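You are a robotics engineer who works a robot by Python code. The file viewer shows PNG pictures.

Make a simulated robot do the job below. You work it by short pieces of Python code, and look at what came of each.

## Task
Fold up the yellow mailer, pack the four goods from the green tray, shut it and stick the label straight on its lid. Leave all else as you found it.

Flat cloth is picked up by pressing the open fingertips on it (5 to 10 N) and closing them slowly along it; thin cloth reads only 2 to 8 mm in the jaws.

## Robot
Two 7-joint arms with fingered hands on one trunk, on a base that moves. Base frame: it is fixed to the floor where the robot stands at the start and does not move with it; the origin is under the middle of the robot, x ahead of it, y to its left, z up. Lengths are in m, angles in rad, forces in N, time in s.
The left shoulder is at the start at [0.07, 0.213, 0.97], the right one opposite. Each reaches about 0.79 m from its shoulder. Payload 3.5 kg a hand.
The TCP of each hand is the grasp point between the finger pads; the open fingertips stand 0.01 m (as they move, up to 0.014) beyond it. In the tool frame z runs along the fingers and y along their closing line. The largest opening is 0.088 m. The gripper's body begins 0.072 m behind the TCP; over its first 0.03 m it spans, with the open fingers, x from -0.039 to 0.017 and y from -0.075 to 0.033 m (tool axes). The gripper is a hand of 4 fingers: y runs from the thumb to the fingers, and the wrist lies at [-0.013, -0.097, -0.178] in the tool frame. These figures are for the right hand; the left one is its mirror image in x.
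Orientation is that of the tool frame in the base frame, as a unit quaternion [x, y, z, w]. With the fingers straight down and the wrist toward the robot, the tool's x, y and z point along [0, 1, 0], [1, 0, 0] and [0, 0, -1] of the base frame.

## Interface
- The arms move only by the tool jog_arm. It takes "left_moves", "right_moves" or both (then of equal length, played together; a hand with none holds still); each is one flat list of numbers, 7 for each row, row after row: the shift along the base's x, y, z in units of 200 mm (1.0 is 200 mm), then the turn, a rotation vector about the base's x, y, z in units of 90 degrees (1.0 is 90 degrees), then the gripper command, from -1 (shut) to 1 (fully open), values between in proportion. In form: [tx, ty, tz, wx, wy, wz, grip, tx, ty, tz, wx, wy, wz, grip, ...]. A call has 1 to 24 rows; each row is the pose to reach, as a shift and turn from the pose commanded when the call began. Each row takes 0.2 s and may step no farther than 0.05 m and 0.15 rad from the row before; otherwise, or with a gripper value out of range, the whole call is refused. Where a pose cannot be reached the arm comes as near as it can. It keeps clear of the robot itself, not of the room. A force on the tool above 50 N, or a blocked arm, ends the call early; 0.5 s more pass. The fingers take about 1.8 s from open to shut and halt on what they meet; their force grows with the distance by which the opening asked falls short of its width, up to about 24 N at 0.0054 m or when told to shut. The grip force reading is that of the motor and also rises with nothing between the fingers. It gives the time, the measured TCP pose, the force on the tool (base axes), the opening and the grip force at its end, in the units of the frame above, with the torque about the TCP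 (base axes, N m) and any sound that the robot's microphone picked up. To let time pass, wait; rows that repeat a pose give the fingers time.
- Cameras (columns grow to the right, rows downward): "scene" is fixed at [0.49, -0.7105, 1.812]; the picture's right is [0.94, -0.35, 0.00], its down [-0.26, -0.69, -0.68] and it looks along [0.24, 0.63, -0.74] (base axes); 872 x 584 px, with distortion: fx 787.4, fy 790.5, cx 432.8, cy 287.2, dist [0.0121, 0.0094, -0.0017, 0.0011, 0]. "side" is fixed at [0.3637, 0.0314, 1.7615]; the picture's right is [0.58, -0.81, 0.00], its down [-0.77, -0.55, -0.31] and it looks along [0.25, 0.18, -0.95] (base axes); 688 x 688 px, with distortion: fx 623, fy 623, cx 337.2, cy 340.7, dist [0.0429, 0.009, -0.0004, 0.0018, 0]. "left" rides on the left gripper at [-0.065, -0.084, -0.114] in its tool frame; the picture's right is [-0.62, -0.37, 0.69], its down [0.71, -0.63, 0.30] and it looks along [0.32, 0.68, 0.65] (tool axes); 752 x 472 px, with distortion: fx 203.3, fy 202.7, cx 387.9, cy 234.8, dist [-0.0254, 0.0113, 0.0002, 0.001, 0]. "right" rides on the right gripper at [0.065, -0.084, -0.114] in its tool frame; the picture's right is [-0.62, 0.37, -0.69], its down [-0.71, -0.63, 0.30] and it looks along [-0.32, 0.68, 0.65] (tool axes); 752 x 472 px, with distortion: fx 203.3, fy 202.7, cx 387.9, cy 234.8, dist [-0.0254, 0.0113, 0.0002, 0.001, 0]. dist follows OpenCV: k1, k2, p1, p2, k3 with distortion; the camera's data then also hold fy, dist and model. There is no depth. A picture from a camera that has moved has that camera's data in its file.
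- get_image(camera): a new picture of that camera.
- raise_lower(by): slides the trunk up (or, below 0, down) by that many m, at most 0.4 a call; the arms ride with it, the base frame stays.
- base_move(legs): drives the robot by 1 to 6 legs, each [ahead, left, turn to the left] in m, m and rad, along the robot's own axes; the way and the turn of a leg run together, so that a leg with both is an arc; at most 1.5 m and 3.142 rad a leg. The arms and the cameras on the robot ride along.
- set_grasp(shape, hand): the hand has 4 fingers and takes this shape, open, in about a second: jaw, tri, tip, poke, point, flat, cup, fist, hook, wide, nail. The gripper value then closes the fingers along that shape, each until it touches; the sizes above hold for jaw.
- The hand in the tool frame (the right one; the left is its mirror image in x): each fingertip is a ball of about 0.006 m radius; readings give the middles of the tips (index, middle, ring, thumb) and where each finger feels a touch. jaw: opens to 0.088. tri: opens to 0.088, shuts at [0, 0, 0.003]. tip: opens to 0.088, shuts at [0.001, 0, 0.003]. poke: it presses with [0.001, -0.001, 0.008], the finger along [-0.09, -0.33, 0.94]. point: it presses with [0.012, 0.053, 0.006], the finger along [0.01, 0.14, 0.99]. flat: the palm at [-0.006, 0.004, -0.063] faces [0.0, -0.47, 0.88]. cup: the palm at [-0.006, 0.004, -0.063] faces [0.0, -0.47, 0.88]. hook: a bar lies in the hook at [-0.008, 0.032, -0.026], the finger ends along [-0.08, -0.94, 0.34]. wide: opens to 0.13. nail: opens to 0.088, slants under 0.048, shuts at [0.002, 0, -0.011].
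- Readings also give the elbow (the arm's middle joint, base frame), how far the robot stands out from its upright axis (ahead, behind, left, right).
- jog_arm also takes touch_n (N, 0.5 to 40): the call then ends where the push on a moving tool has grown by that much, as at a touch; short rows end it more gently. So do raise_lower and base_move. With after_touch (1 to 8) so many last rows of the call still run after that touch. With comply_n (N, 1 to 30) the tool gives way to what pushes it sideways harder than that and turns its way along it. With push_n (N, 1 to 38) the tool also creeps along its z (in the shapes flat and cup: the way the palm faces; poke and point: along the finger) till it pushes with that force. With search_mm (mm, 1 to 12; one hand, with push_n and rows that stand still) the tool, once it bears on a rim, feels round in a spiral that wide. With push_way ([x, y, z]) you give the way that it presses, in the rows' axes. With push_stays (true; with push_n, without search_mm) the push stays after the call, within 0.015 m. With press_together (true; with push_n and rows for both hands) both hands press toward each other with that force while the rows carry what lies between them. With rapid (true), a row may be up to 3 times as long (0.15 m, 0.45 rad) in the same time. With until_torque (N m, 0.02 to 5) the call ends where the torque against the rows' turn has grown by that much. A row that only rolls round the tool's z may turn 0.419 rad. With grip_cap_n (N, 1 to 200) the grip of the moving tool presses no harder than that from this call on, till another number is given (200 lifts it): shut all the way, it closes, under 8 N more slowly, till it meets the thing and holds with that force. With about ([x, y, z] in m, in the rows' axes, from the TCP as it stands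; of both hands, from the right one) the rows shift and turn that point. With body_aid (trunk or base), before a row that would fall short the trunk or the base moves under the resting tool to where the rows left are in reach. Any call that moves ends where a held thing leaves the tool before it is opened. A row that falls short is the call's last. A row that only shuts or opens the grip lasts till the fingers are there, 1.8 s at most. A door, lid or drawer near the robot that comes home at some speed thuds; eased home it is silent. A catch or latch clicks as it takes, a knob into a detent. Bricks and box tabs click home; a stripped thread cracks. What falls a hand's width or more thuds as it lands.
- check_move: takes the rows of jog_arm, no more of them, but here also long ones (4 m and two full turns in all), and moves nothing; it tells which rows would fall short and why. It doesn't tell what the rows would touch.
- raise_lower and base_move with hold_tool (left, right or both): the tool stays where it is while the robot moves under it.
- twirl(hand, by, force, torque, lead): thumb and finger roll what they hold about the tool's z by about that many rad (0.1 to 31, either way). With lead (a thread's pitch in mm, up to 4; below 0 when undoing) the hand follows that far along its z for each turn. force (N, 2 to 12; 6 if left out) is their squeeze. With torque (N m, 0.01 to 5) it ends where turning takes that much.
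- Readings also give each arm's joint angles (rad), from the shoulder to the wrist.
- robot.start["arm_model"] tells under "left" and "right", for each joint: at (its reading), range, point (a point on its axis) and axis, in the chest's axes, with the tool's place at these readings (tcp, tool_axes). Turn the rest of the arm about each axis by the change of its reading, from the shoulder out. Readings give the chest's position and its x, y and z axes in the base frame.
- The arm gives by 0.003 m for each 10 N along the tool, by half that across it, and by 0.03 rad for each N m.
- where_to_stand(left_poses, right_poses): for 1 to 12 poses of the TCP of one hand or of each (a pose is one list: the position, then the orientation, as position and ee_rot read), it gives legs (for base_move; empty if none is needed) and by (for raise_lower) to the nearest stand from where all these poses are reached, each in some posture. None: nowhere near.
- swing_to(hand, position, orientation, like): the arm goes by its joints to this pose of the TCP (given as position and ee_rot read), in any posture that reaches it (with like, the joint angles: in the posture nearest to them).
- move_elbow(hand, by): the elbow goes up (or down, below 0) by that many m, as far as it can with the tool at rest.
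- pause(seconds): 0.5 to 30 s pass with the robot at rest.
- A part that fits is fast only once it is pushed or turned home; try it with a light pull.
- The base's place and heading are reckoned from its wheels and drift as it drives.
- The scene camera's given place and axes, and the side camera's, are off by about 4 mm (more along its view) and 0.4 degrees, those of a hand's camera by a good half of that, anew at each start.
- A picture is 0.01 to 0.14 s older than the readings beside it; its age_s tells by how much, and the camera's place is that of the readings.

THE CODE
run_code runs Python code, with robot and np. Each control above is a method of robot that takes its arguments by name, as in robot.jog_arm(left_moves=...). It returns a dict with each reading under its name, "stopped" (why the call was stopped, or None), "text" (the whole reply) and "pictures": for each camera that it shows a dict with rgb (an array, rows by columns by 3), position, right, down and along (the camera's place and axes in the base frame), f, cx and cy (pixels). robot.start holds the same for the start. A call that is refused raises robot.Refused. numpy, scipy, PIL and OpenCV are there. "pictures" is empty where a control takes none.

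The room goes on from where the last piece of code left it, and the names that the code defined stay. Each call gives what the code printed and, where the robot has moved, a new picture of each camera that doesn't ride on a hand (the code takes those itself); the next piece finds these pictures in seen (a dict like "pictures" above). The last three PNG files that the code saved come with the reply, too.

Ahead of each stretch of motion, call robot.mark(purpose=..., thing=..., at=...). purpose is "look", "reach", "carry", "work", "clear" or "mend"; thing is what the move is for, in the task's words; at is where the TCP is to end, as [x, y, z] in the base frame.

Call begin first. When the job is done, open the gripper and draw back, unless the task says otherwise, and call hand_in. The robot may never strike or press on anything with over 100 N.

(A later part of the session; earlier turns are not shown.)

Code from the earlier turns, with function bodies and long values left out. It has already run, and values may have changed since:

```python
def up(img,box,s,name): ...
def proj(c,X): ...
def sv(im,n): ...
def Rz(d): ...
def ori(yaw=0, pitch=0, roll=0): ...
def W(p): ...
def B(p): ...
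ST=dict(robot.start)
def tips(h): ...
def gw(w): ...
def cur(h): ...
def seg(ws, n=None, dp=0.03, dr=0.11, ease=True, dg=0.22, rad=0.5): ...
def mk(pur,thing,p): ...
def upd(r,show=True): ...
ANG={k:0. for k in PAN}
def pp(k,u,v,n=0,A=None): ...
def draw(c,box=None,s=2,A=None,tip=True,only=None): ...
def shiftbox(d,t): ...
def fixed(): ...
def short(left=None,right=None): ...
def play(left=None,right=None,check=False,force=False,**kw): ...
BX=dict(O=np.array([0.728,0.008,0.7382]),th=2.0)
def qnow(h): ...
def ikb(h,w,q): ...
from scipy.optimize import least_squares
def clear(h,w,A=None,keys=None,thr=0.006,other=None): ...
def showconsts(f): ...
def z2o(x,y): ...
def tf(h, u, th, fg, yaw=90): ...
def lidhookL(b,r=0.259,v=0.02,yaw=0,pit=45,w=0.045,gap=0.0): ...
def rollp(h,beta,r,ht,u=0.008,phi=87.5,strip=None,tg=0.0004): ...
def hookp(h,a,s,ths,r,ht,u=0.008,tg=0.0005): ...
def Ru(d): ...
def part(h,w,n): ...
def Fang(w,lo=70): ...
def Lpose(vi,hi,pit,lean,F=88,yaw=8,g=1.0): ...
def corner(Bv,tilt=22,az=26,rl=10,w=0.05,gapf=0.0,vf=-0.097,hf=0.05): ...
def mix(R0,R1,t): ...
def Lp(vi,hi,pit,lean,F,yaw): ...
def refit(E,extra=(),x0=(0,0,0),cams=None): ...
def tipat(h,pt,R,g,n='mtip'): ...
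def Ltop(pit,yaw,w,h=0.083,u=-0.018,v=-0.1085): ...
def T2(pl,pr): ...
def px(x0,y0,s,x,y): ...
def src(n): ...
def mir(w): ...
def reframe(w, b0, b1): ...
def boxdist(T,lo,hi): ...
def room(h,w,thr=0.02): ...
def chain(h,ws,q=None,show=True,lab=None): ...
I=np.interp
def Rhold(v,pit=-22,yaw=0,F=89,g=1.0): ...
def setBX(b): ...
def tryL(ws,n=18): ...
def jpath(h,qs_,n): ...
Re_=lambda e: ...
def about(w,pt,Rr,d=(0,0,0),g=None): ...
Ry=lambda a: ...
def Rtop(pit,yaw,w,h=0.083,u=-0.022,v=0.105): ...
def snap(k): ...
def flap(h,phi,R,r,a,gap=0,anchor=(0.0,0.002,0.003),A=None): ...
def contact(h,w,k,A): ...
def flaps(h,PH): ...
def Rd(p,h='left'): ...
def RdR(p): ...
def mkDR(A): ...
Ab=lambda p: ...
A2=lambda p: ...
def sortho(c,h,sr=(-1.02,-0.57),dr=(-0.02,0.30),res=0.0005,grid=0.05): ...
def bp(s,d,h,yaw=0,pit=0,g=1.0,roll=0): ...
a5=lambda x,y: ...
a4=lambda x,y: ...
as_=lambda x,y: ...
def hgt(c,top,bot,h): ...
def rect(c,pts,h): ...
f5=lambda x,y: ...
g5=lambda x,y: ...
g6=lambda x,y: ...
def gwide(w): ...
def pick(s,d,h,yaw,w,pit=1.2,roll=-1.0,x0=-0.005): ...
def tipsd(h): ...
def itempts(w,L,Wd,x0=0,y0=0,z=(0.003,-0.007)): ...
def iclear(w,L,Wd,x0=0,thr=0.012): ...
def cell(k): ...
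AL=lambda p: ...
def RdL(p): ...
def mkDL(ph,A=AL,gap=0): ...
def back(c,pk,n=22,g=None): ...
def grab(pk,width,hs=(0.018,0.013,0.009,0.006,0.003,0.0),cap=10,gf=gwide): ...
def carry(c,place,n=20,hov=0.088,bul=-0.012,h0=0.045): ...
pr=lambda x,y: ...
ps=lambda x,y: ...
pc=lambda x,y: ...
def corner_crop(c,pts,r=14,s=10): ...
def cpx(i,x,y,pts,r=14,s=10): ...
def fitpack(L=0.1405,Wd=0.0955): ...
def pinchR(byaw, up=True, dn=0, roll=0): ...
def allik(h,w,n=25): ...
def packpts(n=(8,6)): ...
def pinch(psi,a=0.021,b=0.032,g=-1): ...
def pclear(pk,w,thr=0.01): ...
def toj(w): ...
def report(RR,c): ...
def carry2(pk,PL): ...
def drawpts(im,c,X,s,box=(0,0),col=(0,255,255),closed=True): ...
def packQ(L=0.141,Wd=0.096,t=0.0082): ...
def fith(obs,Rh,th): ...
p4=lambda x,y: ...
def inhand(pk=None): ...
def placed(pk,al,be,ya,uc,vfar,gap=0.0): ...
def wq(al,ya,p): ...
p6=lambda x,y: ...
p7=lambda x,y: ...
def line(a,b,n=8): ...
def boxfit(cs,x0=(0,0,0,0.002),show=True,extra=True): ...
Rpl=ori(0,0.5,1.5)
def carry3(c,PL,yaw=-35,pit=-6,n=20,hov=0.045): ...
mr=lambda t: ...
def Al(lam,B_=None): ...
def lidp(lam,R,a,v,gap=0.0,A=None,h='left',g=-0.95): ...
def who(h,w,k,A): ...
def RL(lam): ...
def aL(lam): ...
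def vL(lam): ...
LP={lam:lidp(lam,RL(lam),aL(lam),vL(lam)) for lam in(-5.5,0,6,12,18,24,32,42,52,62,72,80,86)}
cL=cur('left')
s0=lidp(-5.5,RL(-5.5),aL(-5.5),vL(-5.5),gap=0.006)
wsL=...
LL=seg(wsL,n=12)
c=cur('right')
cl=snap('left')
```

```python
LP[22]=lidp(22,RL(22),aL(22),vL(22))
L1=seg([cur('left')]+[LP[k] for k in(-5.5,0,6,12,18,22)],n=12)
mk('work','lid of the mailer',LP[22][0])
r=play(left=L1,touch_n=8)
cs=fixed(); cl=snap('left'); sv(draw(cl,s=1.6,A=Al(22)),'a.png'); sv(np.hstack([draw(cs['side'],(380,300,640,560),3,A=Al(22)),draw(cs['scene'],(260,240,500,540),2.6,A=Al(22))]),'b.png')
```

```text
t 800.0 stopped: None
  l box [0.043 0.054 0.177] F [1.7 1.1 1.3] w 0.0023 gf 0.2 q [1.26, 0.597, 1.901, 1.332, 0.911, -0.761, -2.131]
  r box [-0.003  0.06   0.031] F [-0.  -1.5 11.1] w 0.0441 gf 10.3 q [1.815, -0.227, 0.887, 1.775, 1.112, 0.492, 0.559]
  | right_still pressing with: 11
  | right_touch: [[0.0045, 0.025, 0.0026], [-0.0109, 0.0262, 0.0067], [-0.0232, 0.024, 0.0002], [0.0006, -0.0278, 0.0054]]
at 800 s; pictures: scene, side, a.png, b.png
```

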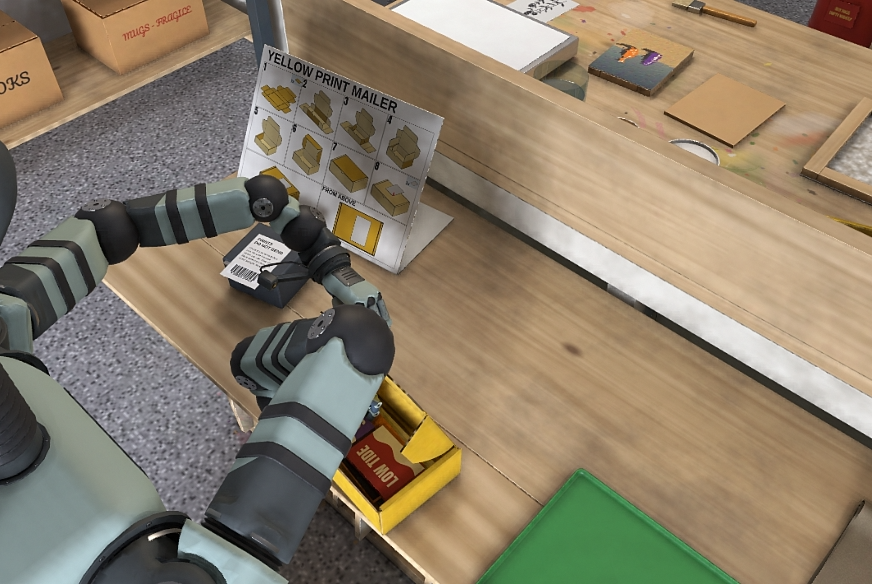

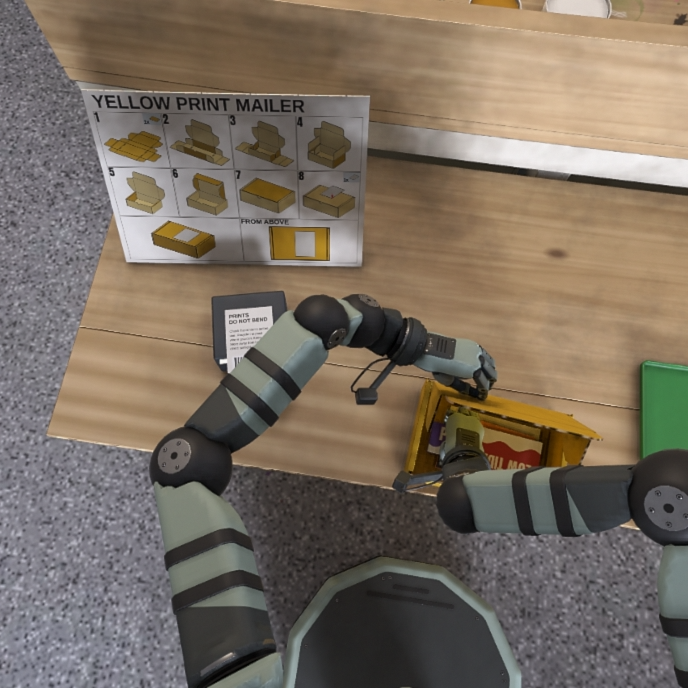

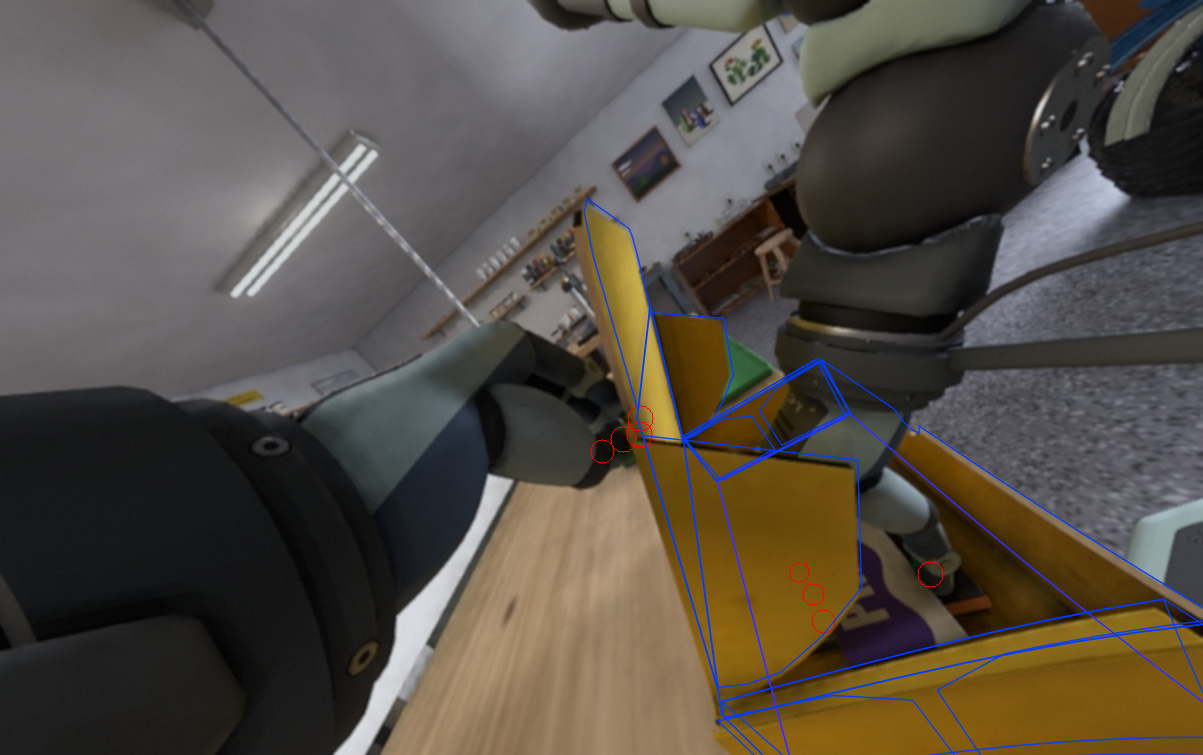

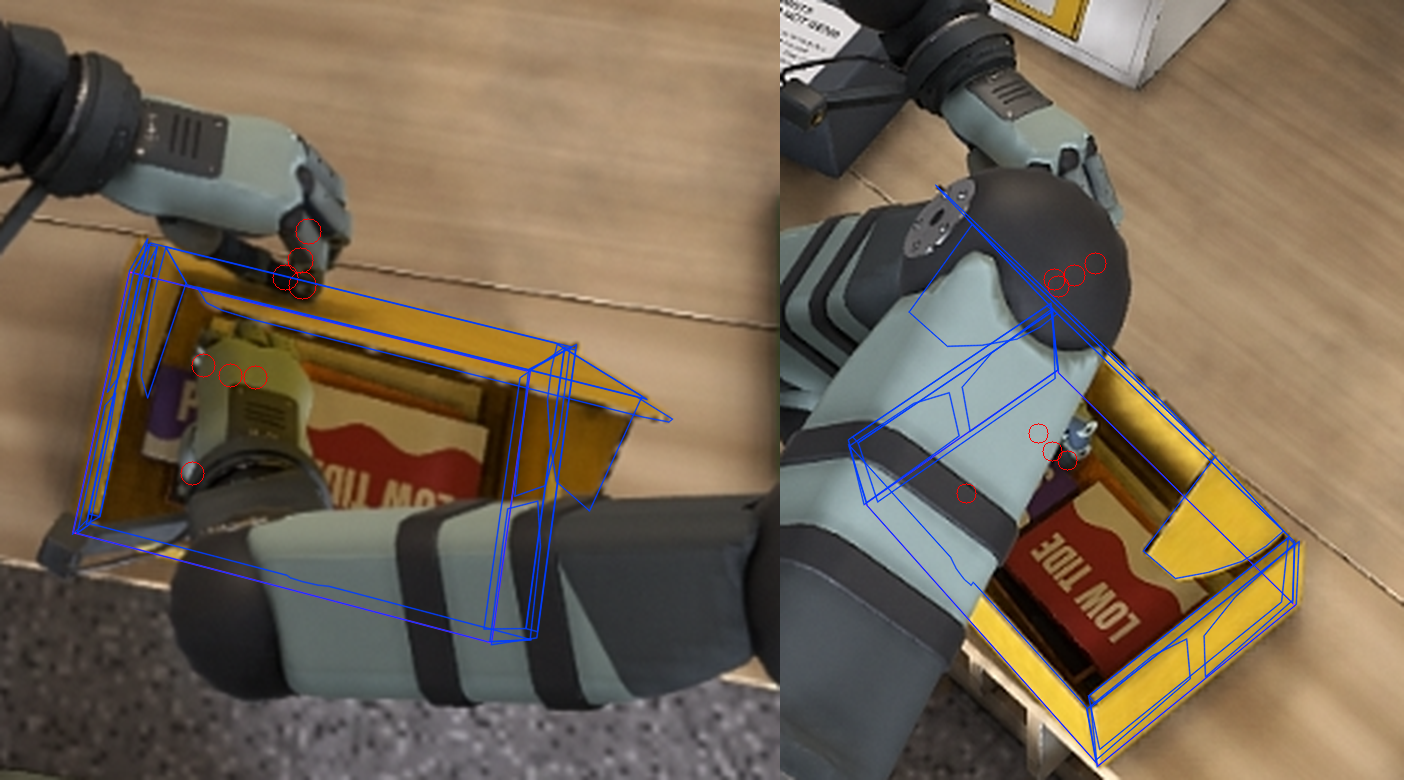

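```python
r=robot.pause(seconds=0.8); upd(r)
def Fb(h): return Rz(BX['th']).T@np.array(ST.get(h+'_mean force',ST[h+'_force']))
print(Fb('left').round(2),Fb('right').round(2))
```

```text
t 800.8 stopped: None
  l box [0.043 0.054 0.177] F [ 1.9 -0.6  1.7] w 0.003 gf 0.1 q [1.262, 0.595, 1.899, 1.33, 0.911, -0.763, -2.131]
  r box [-0.003  0.06   0.031] F [-0.7 -0.4 10.3] w 0.0441 gf 10.2 q [1.815, -0.227, 0.887, 1.775, 1.112, 0.492, 0.559]
  | left_mean force: [2.01, 1.11, 1.45]
  | left_touch: [-, -, -, [-0.002, -0.0095, 0.0103]]
  | right_mean force: [-0.12, -0.62, 10.92]
  | right_still pressing with: 11
  | right_touch: [[0.0049, 0.0251, 0.0034], [-0.0117, 0.0258, 0.0071], [-0.0232, 0.0242, -0.0004], [0.0009, -0.0278, 0.0048]]
Traceback (most recent call last):
  File "code316", line 3, in <module>
    print(Fb('left').round(2),Fb('right').round(2))
          ~~^^^^^^^^
  File "code316", line 2, in Fb
    def Fb(h): return Rz(BX['th']).T@np.array(ST.get(h+'_mean force',ST[h+'_force']))
                                                                     ~~^^^^^^^^^^^^
KeyError: 'left_force'
at 801 s; pictures: scene, side
```

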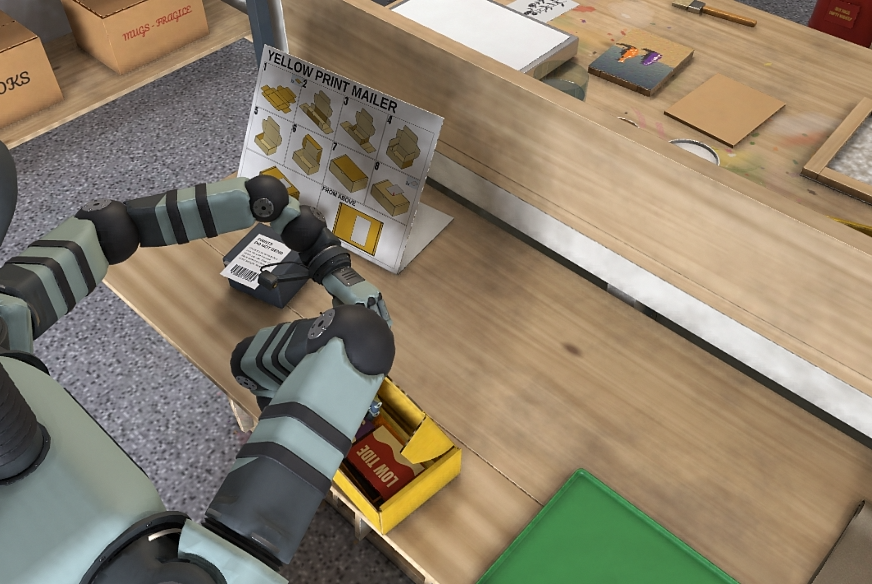

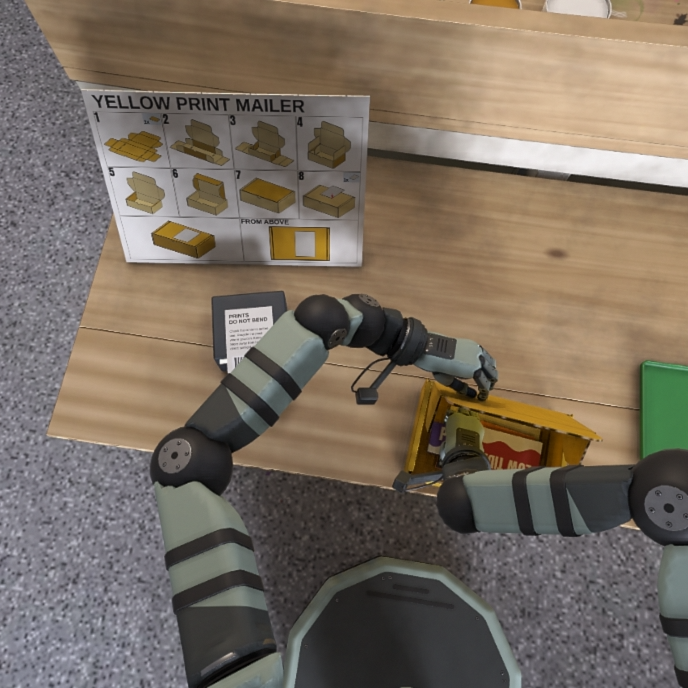

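```python
RS=ori(88,10); gS=gwide(0.002)
c=cur('right'); g1=gwide(0.062)
BL=tipat('right',(-0.0772-0.0065-0.002,0.04,0.056),RS,gw(0.002),'rtip'); BL=(BL[0],RS,gS); print(BL[0])
c1=(c[0]+[0,0,0.002],Rpl,g1); mr=lambda t:mix(Rpl,RS,t)
ws=[c1,(np.array([-0.012,0.058,0.072]),mr(0.0),g1),(np.array([-0.035,0.05,0.092]),mr(0.15),gwide(0.045)),(np.array([-0.07,0.04,0.092]),mr(0.62),gwide(0.01)),(np.array([-0.112,0.034,0.086]),mr(0.95),gS),(BL[0]-[0.003,0,0],RS,gS),BL]
RR=seg(ws,n=22)
LP[16]=lidp(16,RL(16),aL(22),vL(16))
for i,w in enumerate(RR):
    a_=clear('right',toj(w),Al(18),thr=0.016,other=LP[16])
    if a_: print(i,w[0].round(3),a_)
chain('right',RR[3::3]); print(short(right=RR))
for lam in(32,42,46,52):
    LP[lam]=lidp(lam,RL(lam),aL(lam),vL(lam)); print(lam,clear('right',toj(BL),Al(lam),keys=['lid','tuck','dL','dR'],thr=0.04,other=LP[lam]))
```

```text
[-0.109  0.034  0.055]
1 [-0.009  0.059  0.059] ['F:tip 16']
2 [-0.014  0.057  0.071] ['F:tip 14']
3 [-0.02   0.055  0.079] ['F:ttip 15']
4 [-0.028  0.053  0.086] ['F:ttip 14']
5 [-0.035  0.05   0.091] ['F:ttip 15']
6 [-0.04   0.049  0.092] ['F:ttip 15']
7 [-0.044  0.047  0.092] ['F:ttip 14']
8 [-0.049  0.046  0.092] ['F:ttip 13']
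9 [-0.054  0.045  0.092] ['F:ttip 13']
10 [-0.059  0.043  0.092] ['F:ttip 12']
11 [-0.064  0.042  0.092] ['F:ttip 12']
12 [-0.069  0.04   0.092] ['F:ttip 12']
13 [-0.075  0.039  0.091] ['F:ttip 12']
14 [-0.083  0.038  0.09 ] ['F:mtip 13']
15 [-0.09   0.037  0.089] ['F:mtip 11']
16 [-0.097  0.036  0.088] ['F:mtip 13']
17 [-0.104  0.035  0.087] ['F:rtip 12']
18 [-0.109  0.034  0.085] ['F:rtip 12']
19 [-0.112  0.034  0.077] ['F:rtip 7']
20 [-0.111  0.034  0.064] ['F:rdip 4']
21 [-0.109  0.034  0.055] ['F:rdip 1']
   0 [-0.02   0.055  0.079] [4.6 1.  1.8] [ 1.96 -0.17  0.96  1.95  1.13  0.46  0.57] [0. 0.]
   1 [-0.04   0.049  0.092] [18.8  2.5  2.5] [ 1.97 -0.03  0.99  2.13  1.03  0.62  0.32] [0. 0.]
   2 [-0.054  0.045  0.092] [35.5  4.5  2.8] [ 1.88  0.21  1.01  2.22  0.8   0.74 -0.24] [0. 0.]
   3 [-0.069  0.04   0.092] [52.8  6.6  2.4] [ 1.8   0.44  1.    2.26  0.47  0.67 -0.88] [0. 0.]
   4 [-0.09   0.037  0.089] [68.8  8.3  1.6] [ 1.75  0.55  0.97  2.28  0.3   0.5  -1.31] [0. 0.]
   5 [-0.109  0.034  0.085] [81.8  9.5  0.6] [ 1.74  0.59  0.94  2.26  0.22  0.33 -1.56] [0. 0.]
   6 [-0.109  0.034  0.055] [88. 10.  0.] [ 1.68  0.56  0.87  2.17  0.12  0.23 -1.72] [0. 0.]
None
32 ['tuck:wrist 33']
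42 ['tuck:wrist -1']
46 ['lid:cuff 36', 'tuck:wrist -12']
52 ['lid:cuff 27', 'tuck:cuff2 -18']
at 801 s; pictures: scene, side
```

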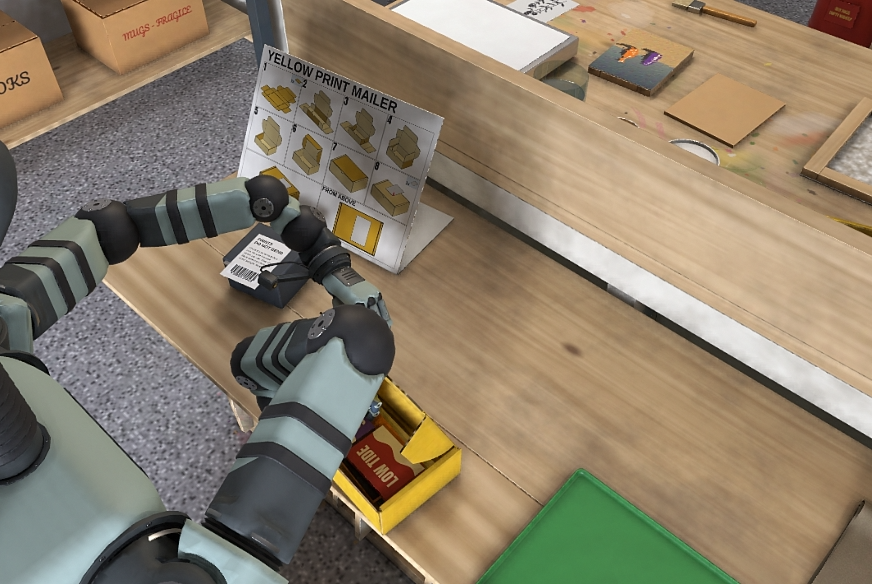

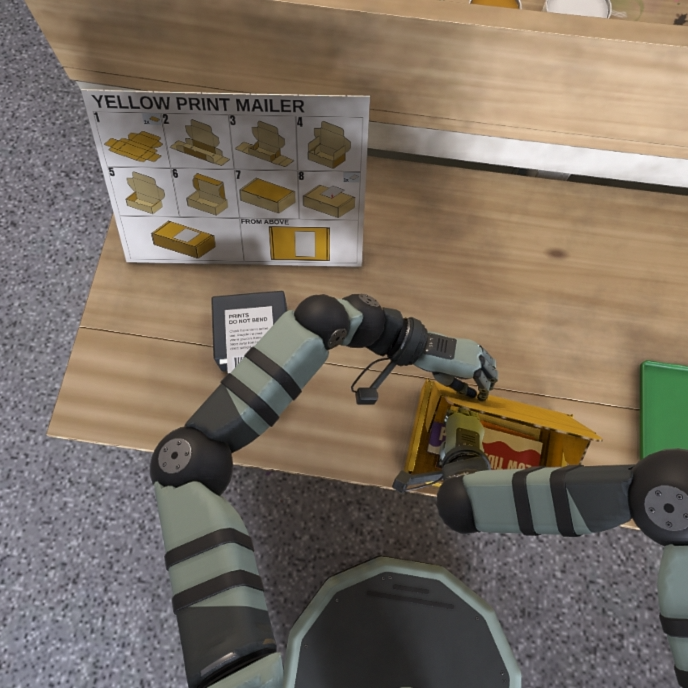

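```python
RS=Ry(-4)@ori(88,24)
BL=tipat('right',(-0.0772-0.0065-0.001,0.035,0.057),RS,gw(0.002),'rtip'); BL=(BL[0],RS,gS); print(BL[0],who('right',toj(BL),'F',{}))
mr=lambda t:mix(Rpl,RS,t)
ws=[c1,(np.array([-0.012,0.058,0.072]),mr(0.0),g1),(np.array([-0.035,0.05,0.094]),mr(0.15),gwide(0.045)),(np.array([-0.07,0.04,0.094]),mr(0.62),gwide(0.01)),(np.array([-0.113,0.032,0.086]),mr(0.95),gS),(BL[0]-[0.004,0,0],RS,gS),BL]
RR=seg(ws,n=22)
for i,w in enumerate(RR):
    a_=clear('right',toj(w),Al(18),thr=0.011,other=LP[16])
    if a_: print(i,w[0].round(3),a_)
q_=chain('right',RR[3::3]); print(short(right=RR))
for lam in(42,46,52):
    print(lam,clear('right',toj(BL),Al(lam),keys=['lid','tuck','dL','dR'],thr=0.04,other=LP[lam]))
WT=(np.array([-0.10,-0.135,0.10]),RS,gS)
T_=[(tipat('right',p,RS,gw(0.002),'rtip')[0],RS,gS) for p in((-0.105,0,0.08),(-0.09,0,0.058),(-0.06,0,0.09),(-0.04,0,0.13),(-0.04,0,0.078))]
chain('right',[WT]+T_,q=q_[-1]); print(short(right=RR[1::2]+[WT]+T_))
```

```text
[-0.108  0.029  0.053] [('rdip', np.float64(0.9)), ('rtip', np.float64(1.4)), ('rmid', np.float64(4.2))]
19 [-0.112  0.031  0.075] ['F:rtip 9']
20 [-0.111  0.03   0.062] ['F:rtip 5']
21 [-0.108  0.029  0.053] ['F:rdip 1']
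   0 [-0.021  0.055  0.08 ] [4.9 1.8 2.2] [ 1.96 -0.17  0.96  1.97  1.13  0.49  0.59] [0. 0.]
   1 [-0.04   0.049  0.094] [19.2  5.9  3.6] [ 1.97 -0.04  0.97  2.16  1.05  0.71  0.38] [0. 0.]
   2 [-0.054  0.045  0.094] [36.  11.   3.9] [ 1.83  0.26  0.98  2.28  0.69  0.92 -0.34] [0. 0.]
   3 [-0.069  0.04   0.094] [53.5 16.1  2.7] [ 1.74  0.53  0.85  2.32  0.03  0.8  -1.27] [0. 0.]
   4 [-0.092  0.036  0.09 ] [69.4 20.3  0.2] [ 1.7   0.62  0.75  2.32 -0.21  0.53 -1.72] [0. 0.]
   5 [-0.11   0.032  0.085] [82.3 23.1 -2.6] [ 1.72  0.63  0.64  2.28 -0.32  0.3  -1.92] [0. 0.]
   6 [-0.108  0.029  0.053] [88.  24.1 -4. ] [ 1.69  0.54  0.52  2.16 -0.46  0.16 -2.01] [0. 0.]
None
42 ['tuck:wrist 35', 'dR:cuff 37']
46 ['tuck:wrist 23', 'dR:cuff 38']
52 ['lid:cuff 34', 'tuck:wrist 9', 'dR:cuff 38']
   0 [-0.1   -0.135  0.1  ] [88.  24.1 -4. ] [ 2.24  0.93 -0.07  2.25 -0.45 -0.35 -2.14] [0. 0.]
   1 [-0.128 -0.006  0.076] [88.  24.1 -4. ] [ 1.83  0.59  0.34  2.31 -0.56  0.14 -2.07] [0. 0.]
   2 [-0.113 -0.006  0.054] [88.  24.1 -4. ] [ 1.78  0.52  0.29  2.2  -0.64  0.1  -2.04] [0. 0.]
   3 [-0.083 -0.006  0.086] [88.  24.1 -4. ] [ 1.93  0.5   0.28  2.18 -0.62  0.04 -1.9 ] [0. 0.]
   4 [-0.063 -0.006  0.126] [88.  24.1 -4. ] [ 2.08  0.52  0.29  2.19 -0.56 -0.03 -1.78] [0. 0.]
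   5 [-0.063 -0.006  0.074] [88.  24.1 -4. ] [ 1.89  0.48  0.28  2.08 -0.63 -0.01 -1.86] [0. 0.]
None
at 801 s; pictures: scene, side
```

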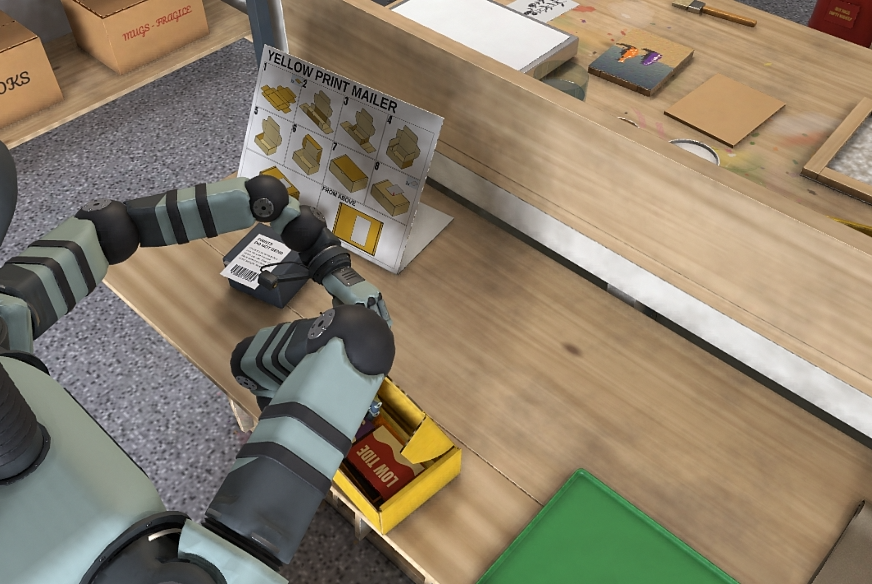

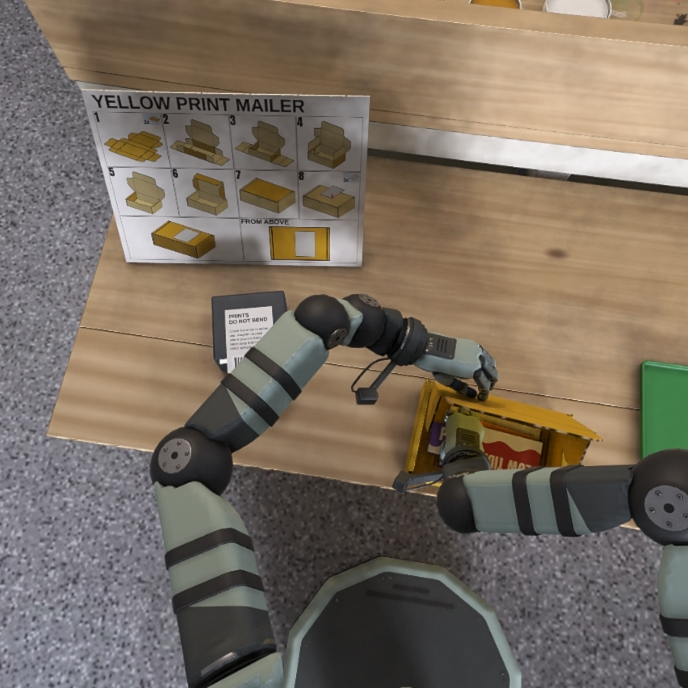

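```python
c=cur('right'); st=(c[0]-[0,0,0.004],c[1],c[2])
mk('clear','PINS (one of the four goods)',ws[1][0])
L1=seg([cur('left'),LP[16]],n=3)
r=play(left=L1+[L1[-1]]*2,right=[st,st,(c1[0],c1[1],c[2]),c1,c1],start={'right':st},force=True,show=False)
mk('reach','front wall of the mailer (brace it)',BL[0])
r=play(right=RR)
cs=fixed(); cr=snap('right'); sv(draw(cr,s=1.6,A=Al(16)),'a.png'); sv(np.hstack([draw(cs['side'],(380,300,640,560),3,A=Al(16)),draw(cs['scene'],(260,240,500,540),2.6,A=Al(16))]),'b.png')
```

```text
t 807.8 stopped: None
  l box [0.052 0.053 0.178] F [ 0.8 -0.6 -0.1] w 0.0017 gf 0.1 q [1.3, 0.548, 1.859, 1.222, 0.927, -0.831, -2.138]
  r box [-0.109  0.033  0.07 ] F [-6.2 -0.4 31.3] w 0.0 gf 10.1 q [1.719, 0.571, 0.546, 2.208, -0.447, 0.169, -2.03]
  | left_touch: [[-0.0094, 0.0068, 0.0077], -, -, -]
  | right_touch: [-, -, [-0.0237, -0.0011, 0.0041], -]
at 808 s; pictures: scene, side, a.png, b.png
```

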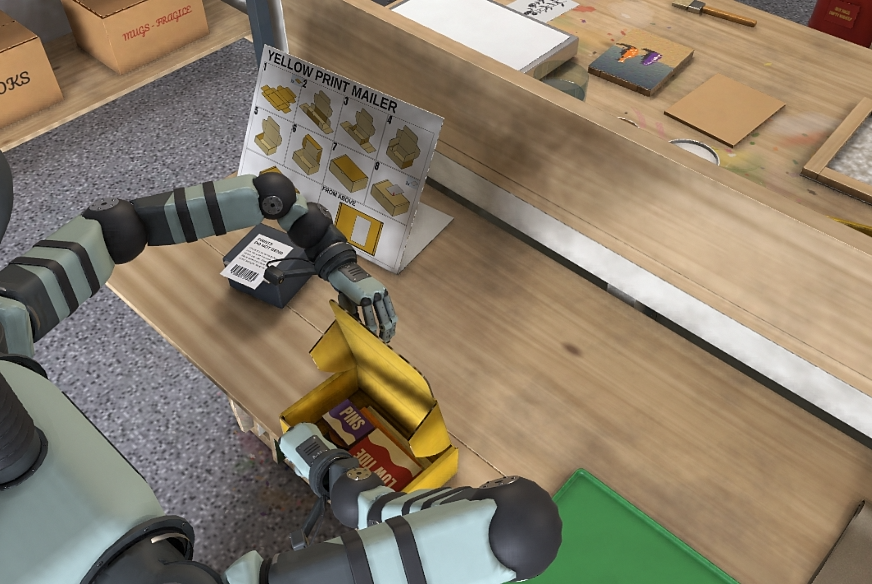

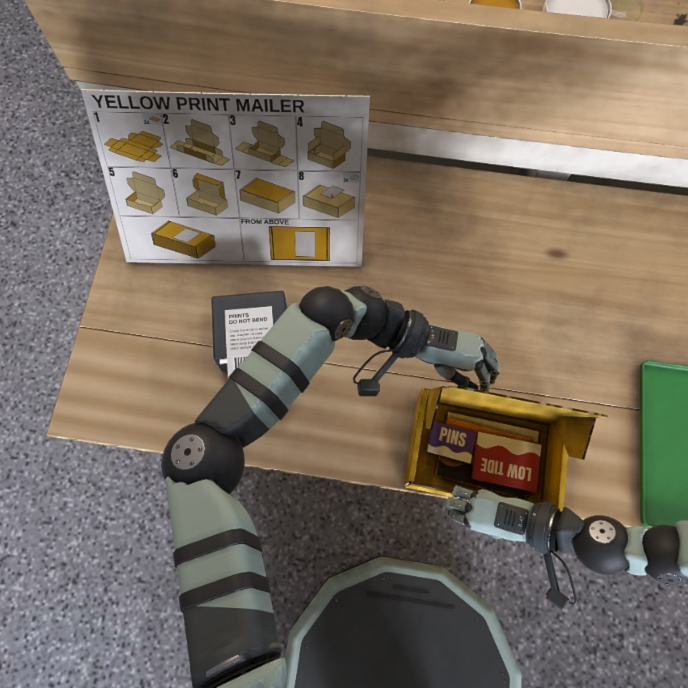

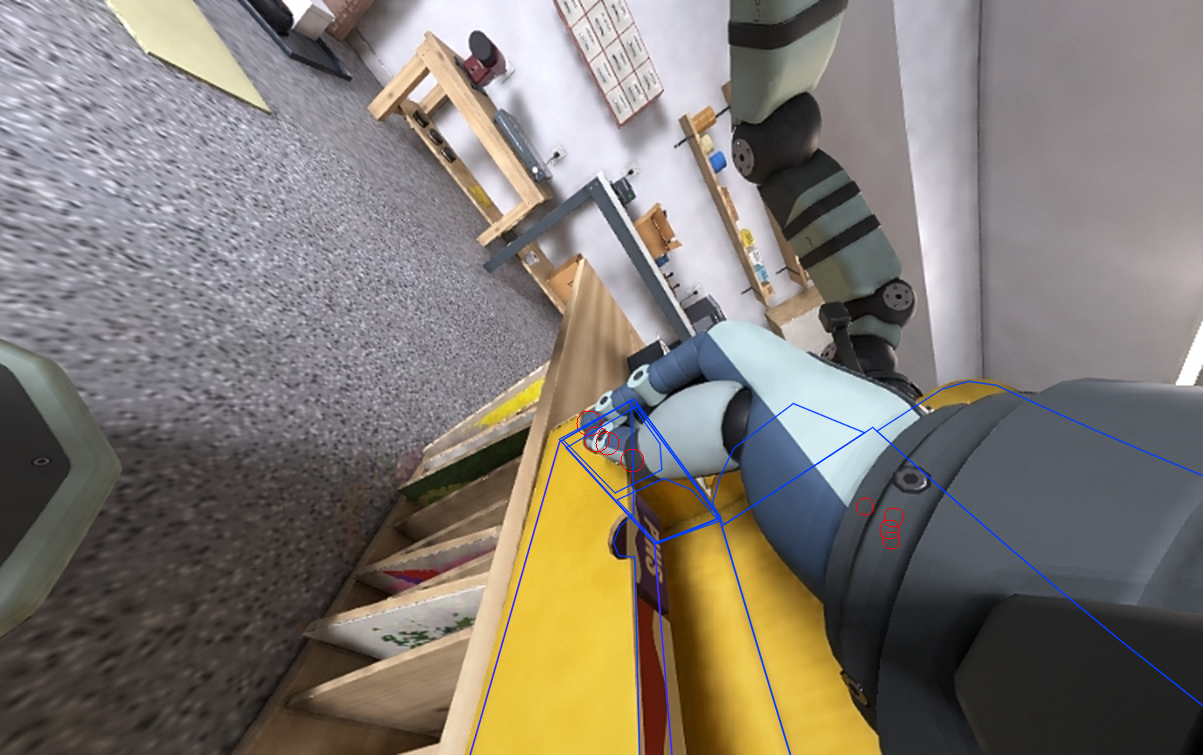

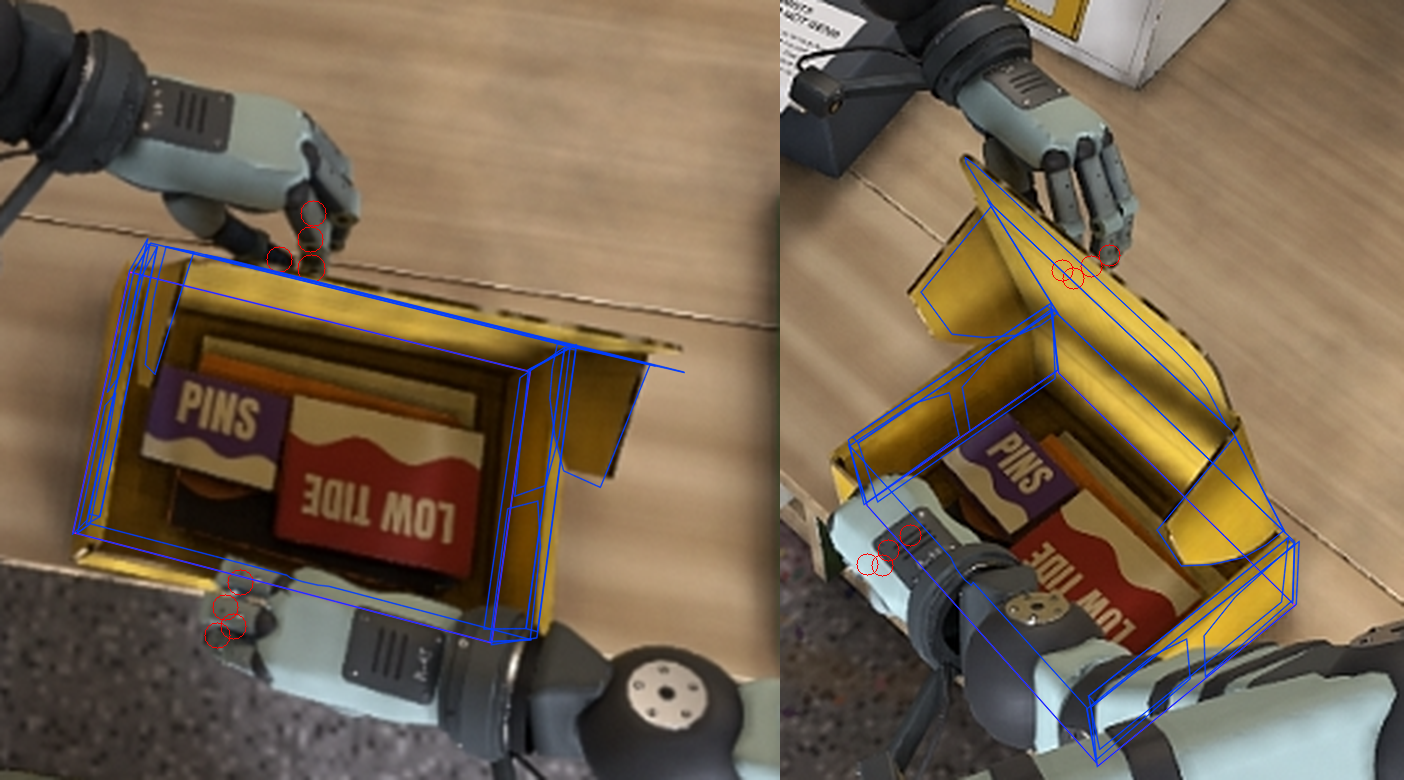

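```python
up(cs['side']['rgb'],(390,360,630,540),4.5,'a.png'); cl=snap('left'); sv(draw(cl,s=1.6,A=Al(16)),'b.png')
x=boxfit(cs,x0=(-0.007,0,0.025,0.002),extra=False); boxfit({'side':cs['side']},x0=(-0.007,0,0.025,0.002),extra=False)
print(tips('right'),tips('left'))
```

```text
dx 49.0 dy 7.3 yaw 11.76 dv 4.0 0.18
dx -8.7 dy -0.1 yaw 1.74 dv 1.9 0.64
[[-0.113  0.038  0.067]
 [-0.099  0.037  0.068]
 [-0.087  0.033  0.075]
 [-0.108  0.031  0.068]] [[0.048 0.045 0.18 ]
 [0.062 0.047 0.177]
 [0.075 0.048 0.175]
 [0.05  0.059 0.172]]
at 808 s; pictures: a.png, b.png
```

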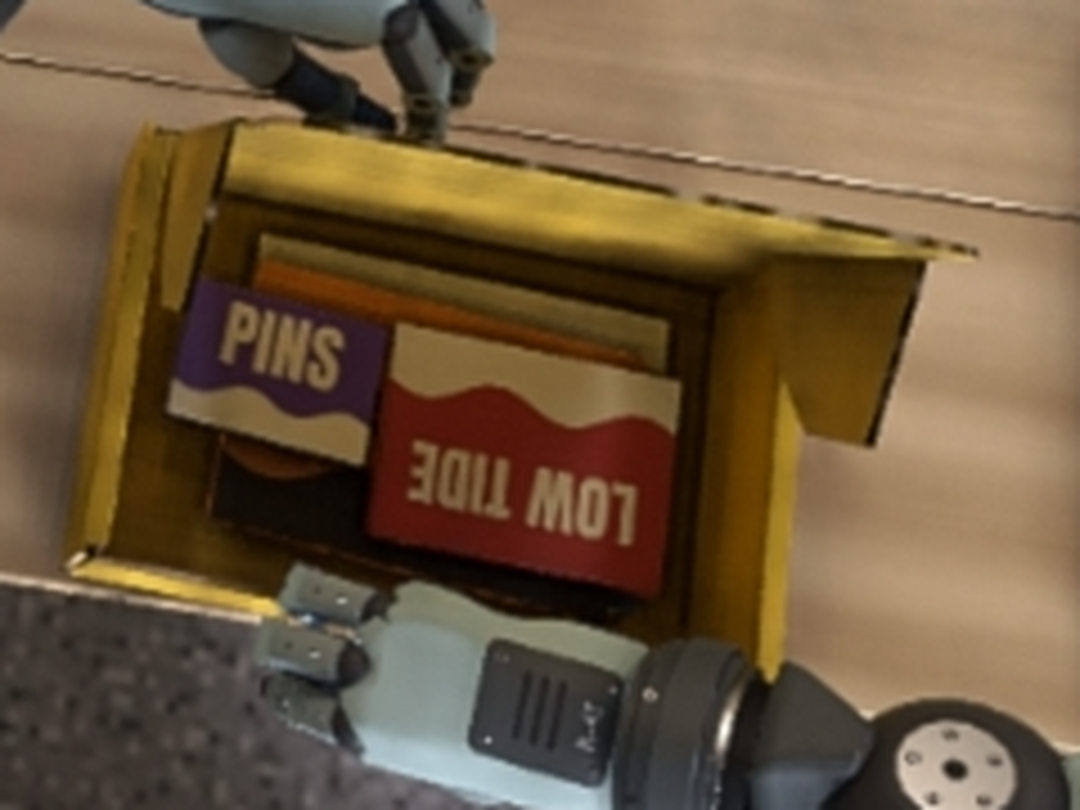

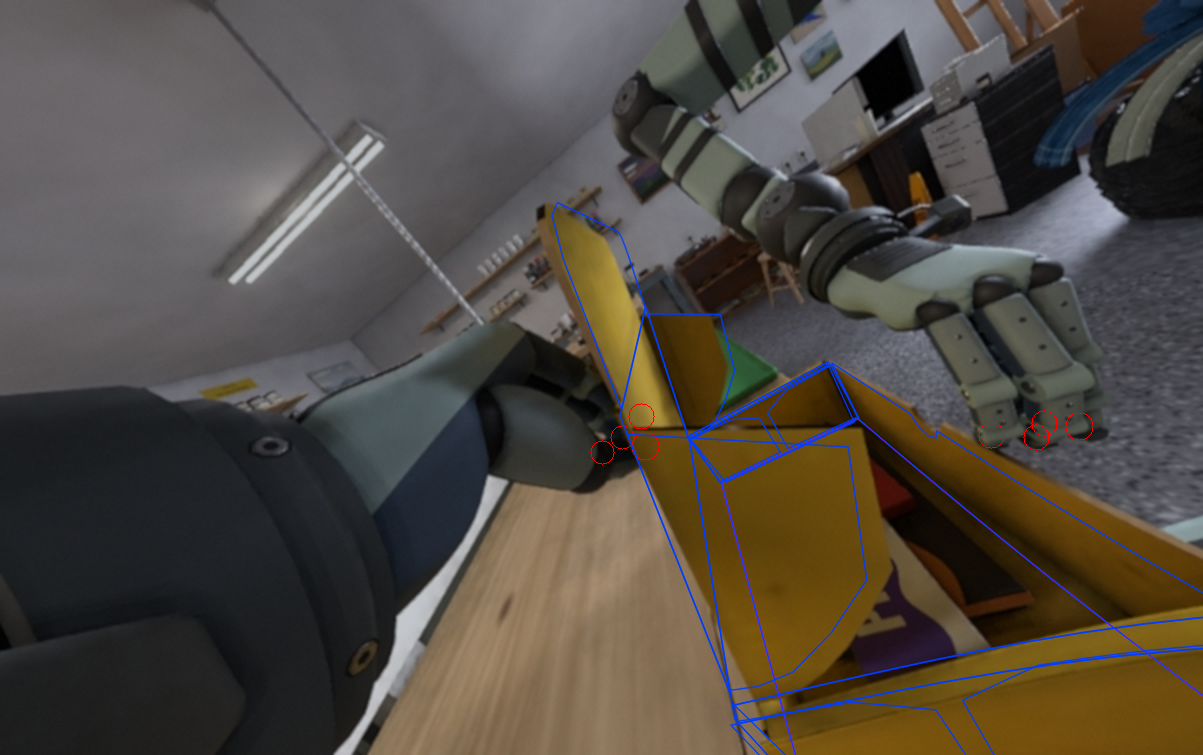

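```python
def rp(u,v,h,R=None): R=RS if R is None else R; return (tipat('right',(u,v,h),R,gw(0.002),'rtip')[0],R,gS)
DX=0.018
R1=[rp(-0.086,0.035,0.070),rp(-0.089,0.034,0.080),rp(-0.098,0.033,0.079),rp(-0.101,0.032,0.068),rp(-0.099,0.031,0.058)]
R2=seg([R1[-1],rp(-0.080+DX,0.031,0.055)],n=8)
sh=lambda w,dx:(w[0]+[dx,0,0],w[1],w[2])
cL=cur('left'); arc=[sh(lidp(l,RL(l),aL(l),vL(l)),DX) for l in(28,34,40,46)]
print(cL[0],[a[0].round(3) for a in arc])
LL=[cL]*6+seg([cL]+arc,n=14)
RR=R1+R2; RR+=[RR[-1]]*(len(LL)-len(RR))
mk('mend','mailer (push it back from the bench edge and brace it)',RR[-1][0])
r=play(left=LL,right=RR,start={'right':BL},force=True)
cs=fixed(); x=boxfit({'side':cs['side']},x0=(DX,0,0.015,0.002),extra=False); x2=boxfit(cs,x0=x,extra=False)
up(cs['side']['rgb'],(390,330,630,540),4.0,'a.png')
```

```text
[0.052 0.053 0.178] [array([0.051, 0.052, 0.17 ]), array([0.043, 0.051, 0.163]), array([0.036, 0.049, 0.155]), array([0.029, 0.047, 0.147])]
t 812.3 stopped: None
  l box [0.031 0.048 0.147] F [0.9 0.1 2.9] w 0.0036 gf 0.0 q [1.194, 0.663, 1.88, 1.487, 0.792, -0.644, -2.222]
  r box [-0.087  0.026  0.052] F [-5.3 -0.1  1.5] w 0.0 gf 10.1 q [1.712, 0.557, 0.534, 2.107, -0.433, 0.091, -1.969]
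  | left_touch: [-, -, -, [-0.0034, -0.0096, 0.0102]]
  | right_touch: [-, -, [-0.029, 0.0124, -0.01], -]
dx 37.5 dy -11.5 yaw 3.05 dv 14.0 0.54
dx 54.6 dy 0.8 yaw 2.33 dv 2.1 0.39
at 812 s; pictures: scene, side, a.png
```

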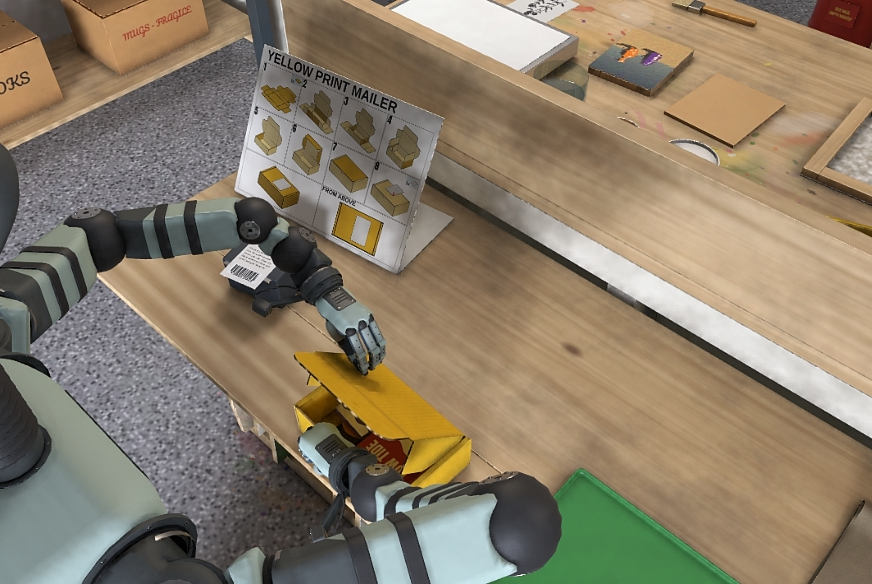

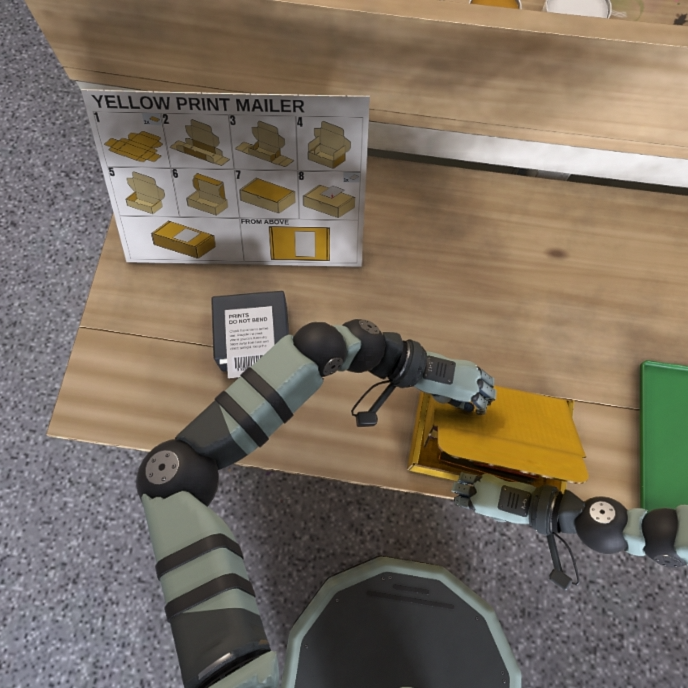

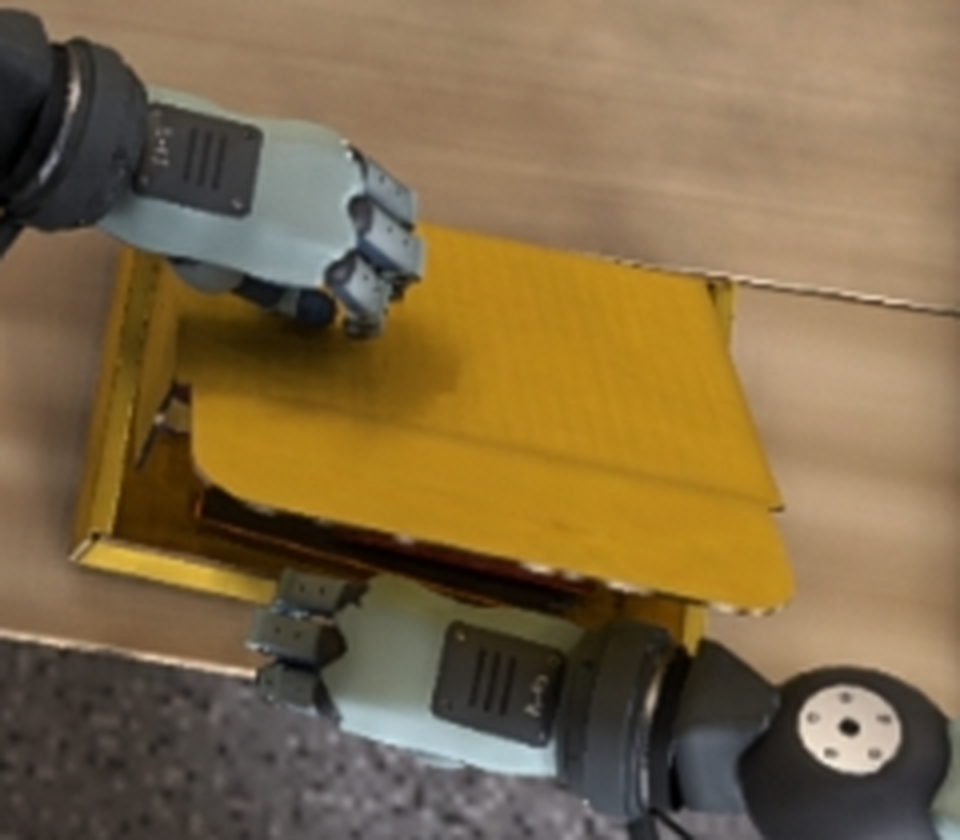

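```python
def ptfit(obs,names,x0,A0=None,prior=None):
    # obs: (cam, f(A)->box point, uv)
    def res(x):
        d=dict(zip(names,x)); A={**ANG,**(A0 or {}),**{k:v for k,v in d.items() if k in ANG}}
        o=[proj(c_,W(Rz(d.get('yaw',0))@np.array(f(A))+np.array([d.get('x',0),d.get('y',0),0])/1000))[0]-uv for c_,f,uv in obs]
        if prior: o.append([(d[k]-m)/s for k,(m,s) in prior.items()])
        return np.concatenate(o)
    s=least_squares(res,np.array(x0,float)); print(dict(zip(names,s.x.round(1).tolist())),s.fun.round(1)); return dict(zip(names,s.x))
p4=lambda x,y:px(390,330,4,x,y); S_=cs['side']
obs=[(S_,lambda A:[-0.075,0.114,0.001],p4(70,557)),(S_,lambda A:[0.0735,-0.114,0.0705],p4(735,281)),(S_,lambda A:pp('lid',0.2865,-0.103,0,A),p4(784,510)),(S_,lambda A:pp('lid',0.2865,0.103,0,A),p4(176,384))]
d=ptfit(obs,['x','y','yaw','B','lid'],[12,0,2,88,45],prior={'B':(88,4)})
sav=(BX['O'].copy(),BX['th']); shiftbox((d['x']/1000,d['y']/1000),d['yaw']); A={'B':d['B'],'lid':d['lid']}
cl=snap('left'); cr=snap('right')
sv(np.hstack([draw(cs['side'],(380,330,640,560),3.2,A=A),draw(cs['scene'],(260,300,500,530),3.2,A=A)]),'b.png'); sv(draw(cl,s=1.6,A=A),'a.png'); sv(draw(cr,s=1.6,A=A),'c.png'); print(tips('right'),tips('left'))
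```

```text
{'x': 19.7, 'y': -1.3, 'yaw': 2.6, 'B': 90.4, 'lid': 46.6} [ 0.2  0.2  0.2  0.1 -0.6 -0.1  0.3 -0.1  0.6]
box now {'O': array([ 0.647, -0.074,  0.738]), 'th': np.float64(24.03614791994076)}
[[-0.11   0.037  0.049]
 [-0.096  0.035  0.05 ]
 [-0.083  0.032  0.054]
 [-0.104  0.03   0.05 ]] [[0.008 0.042 0.148]
 [0.023 0.043 0.147]
 [0.037 0.042 0.149]
 [0.013 0.055 0.141]]
at 812 s; pictures: b.png, a.png, c.png
```

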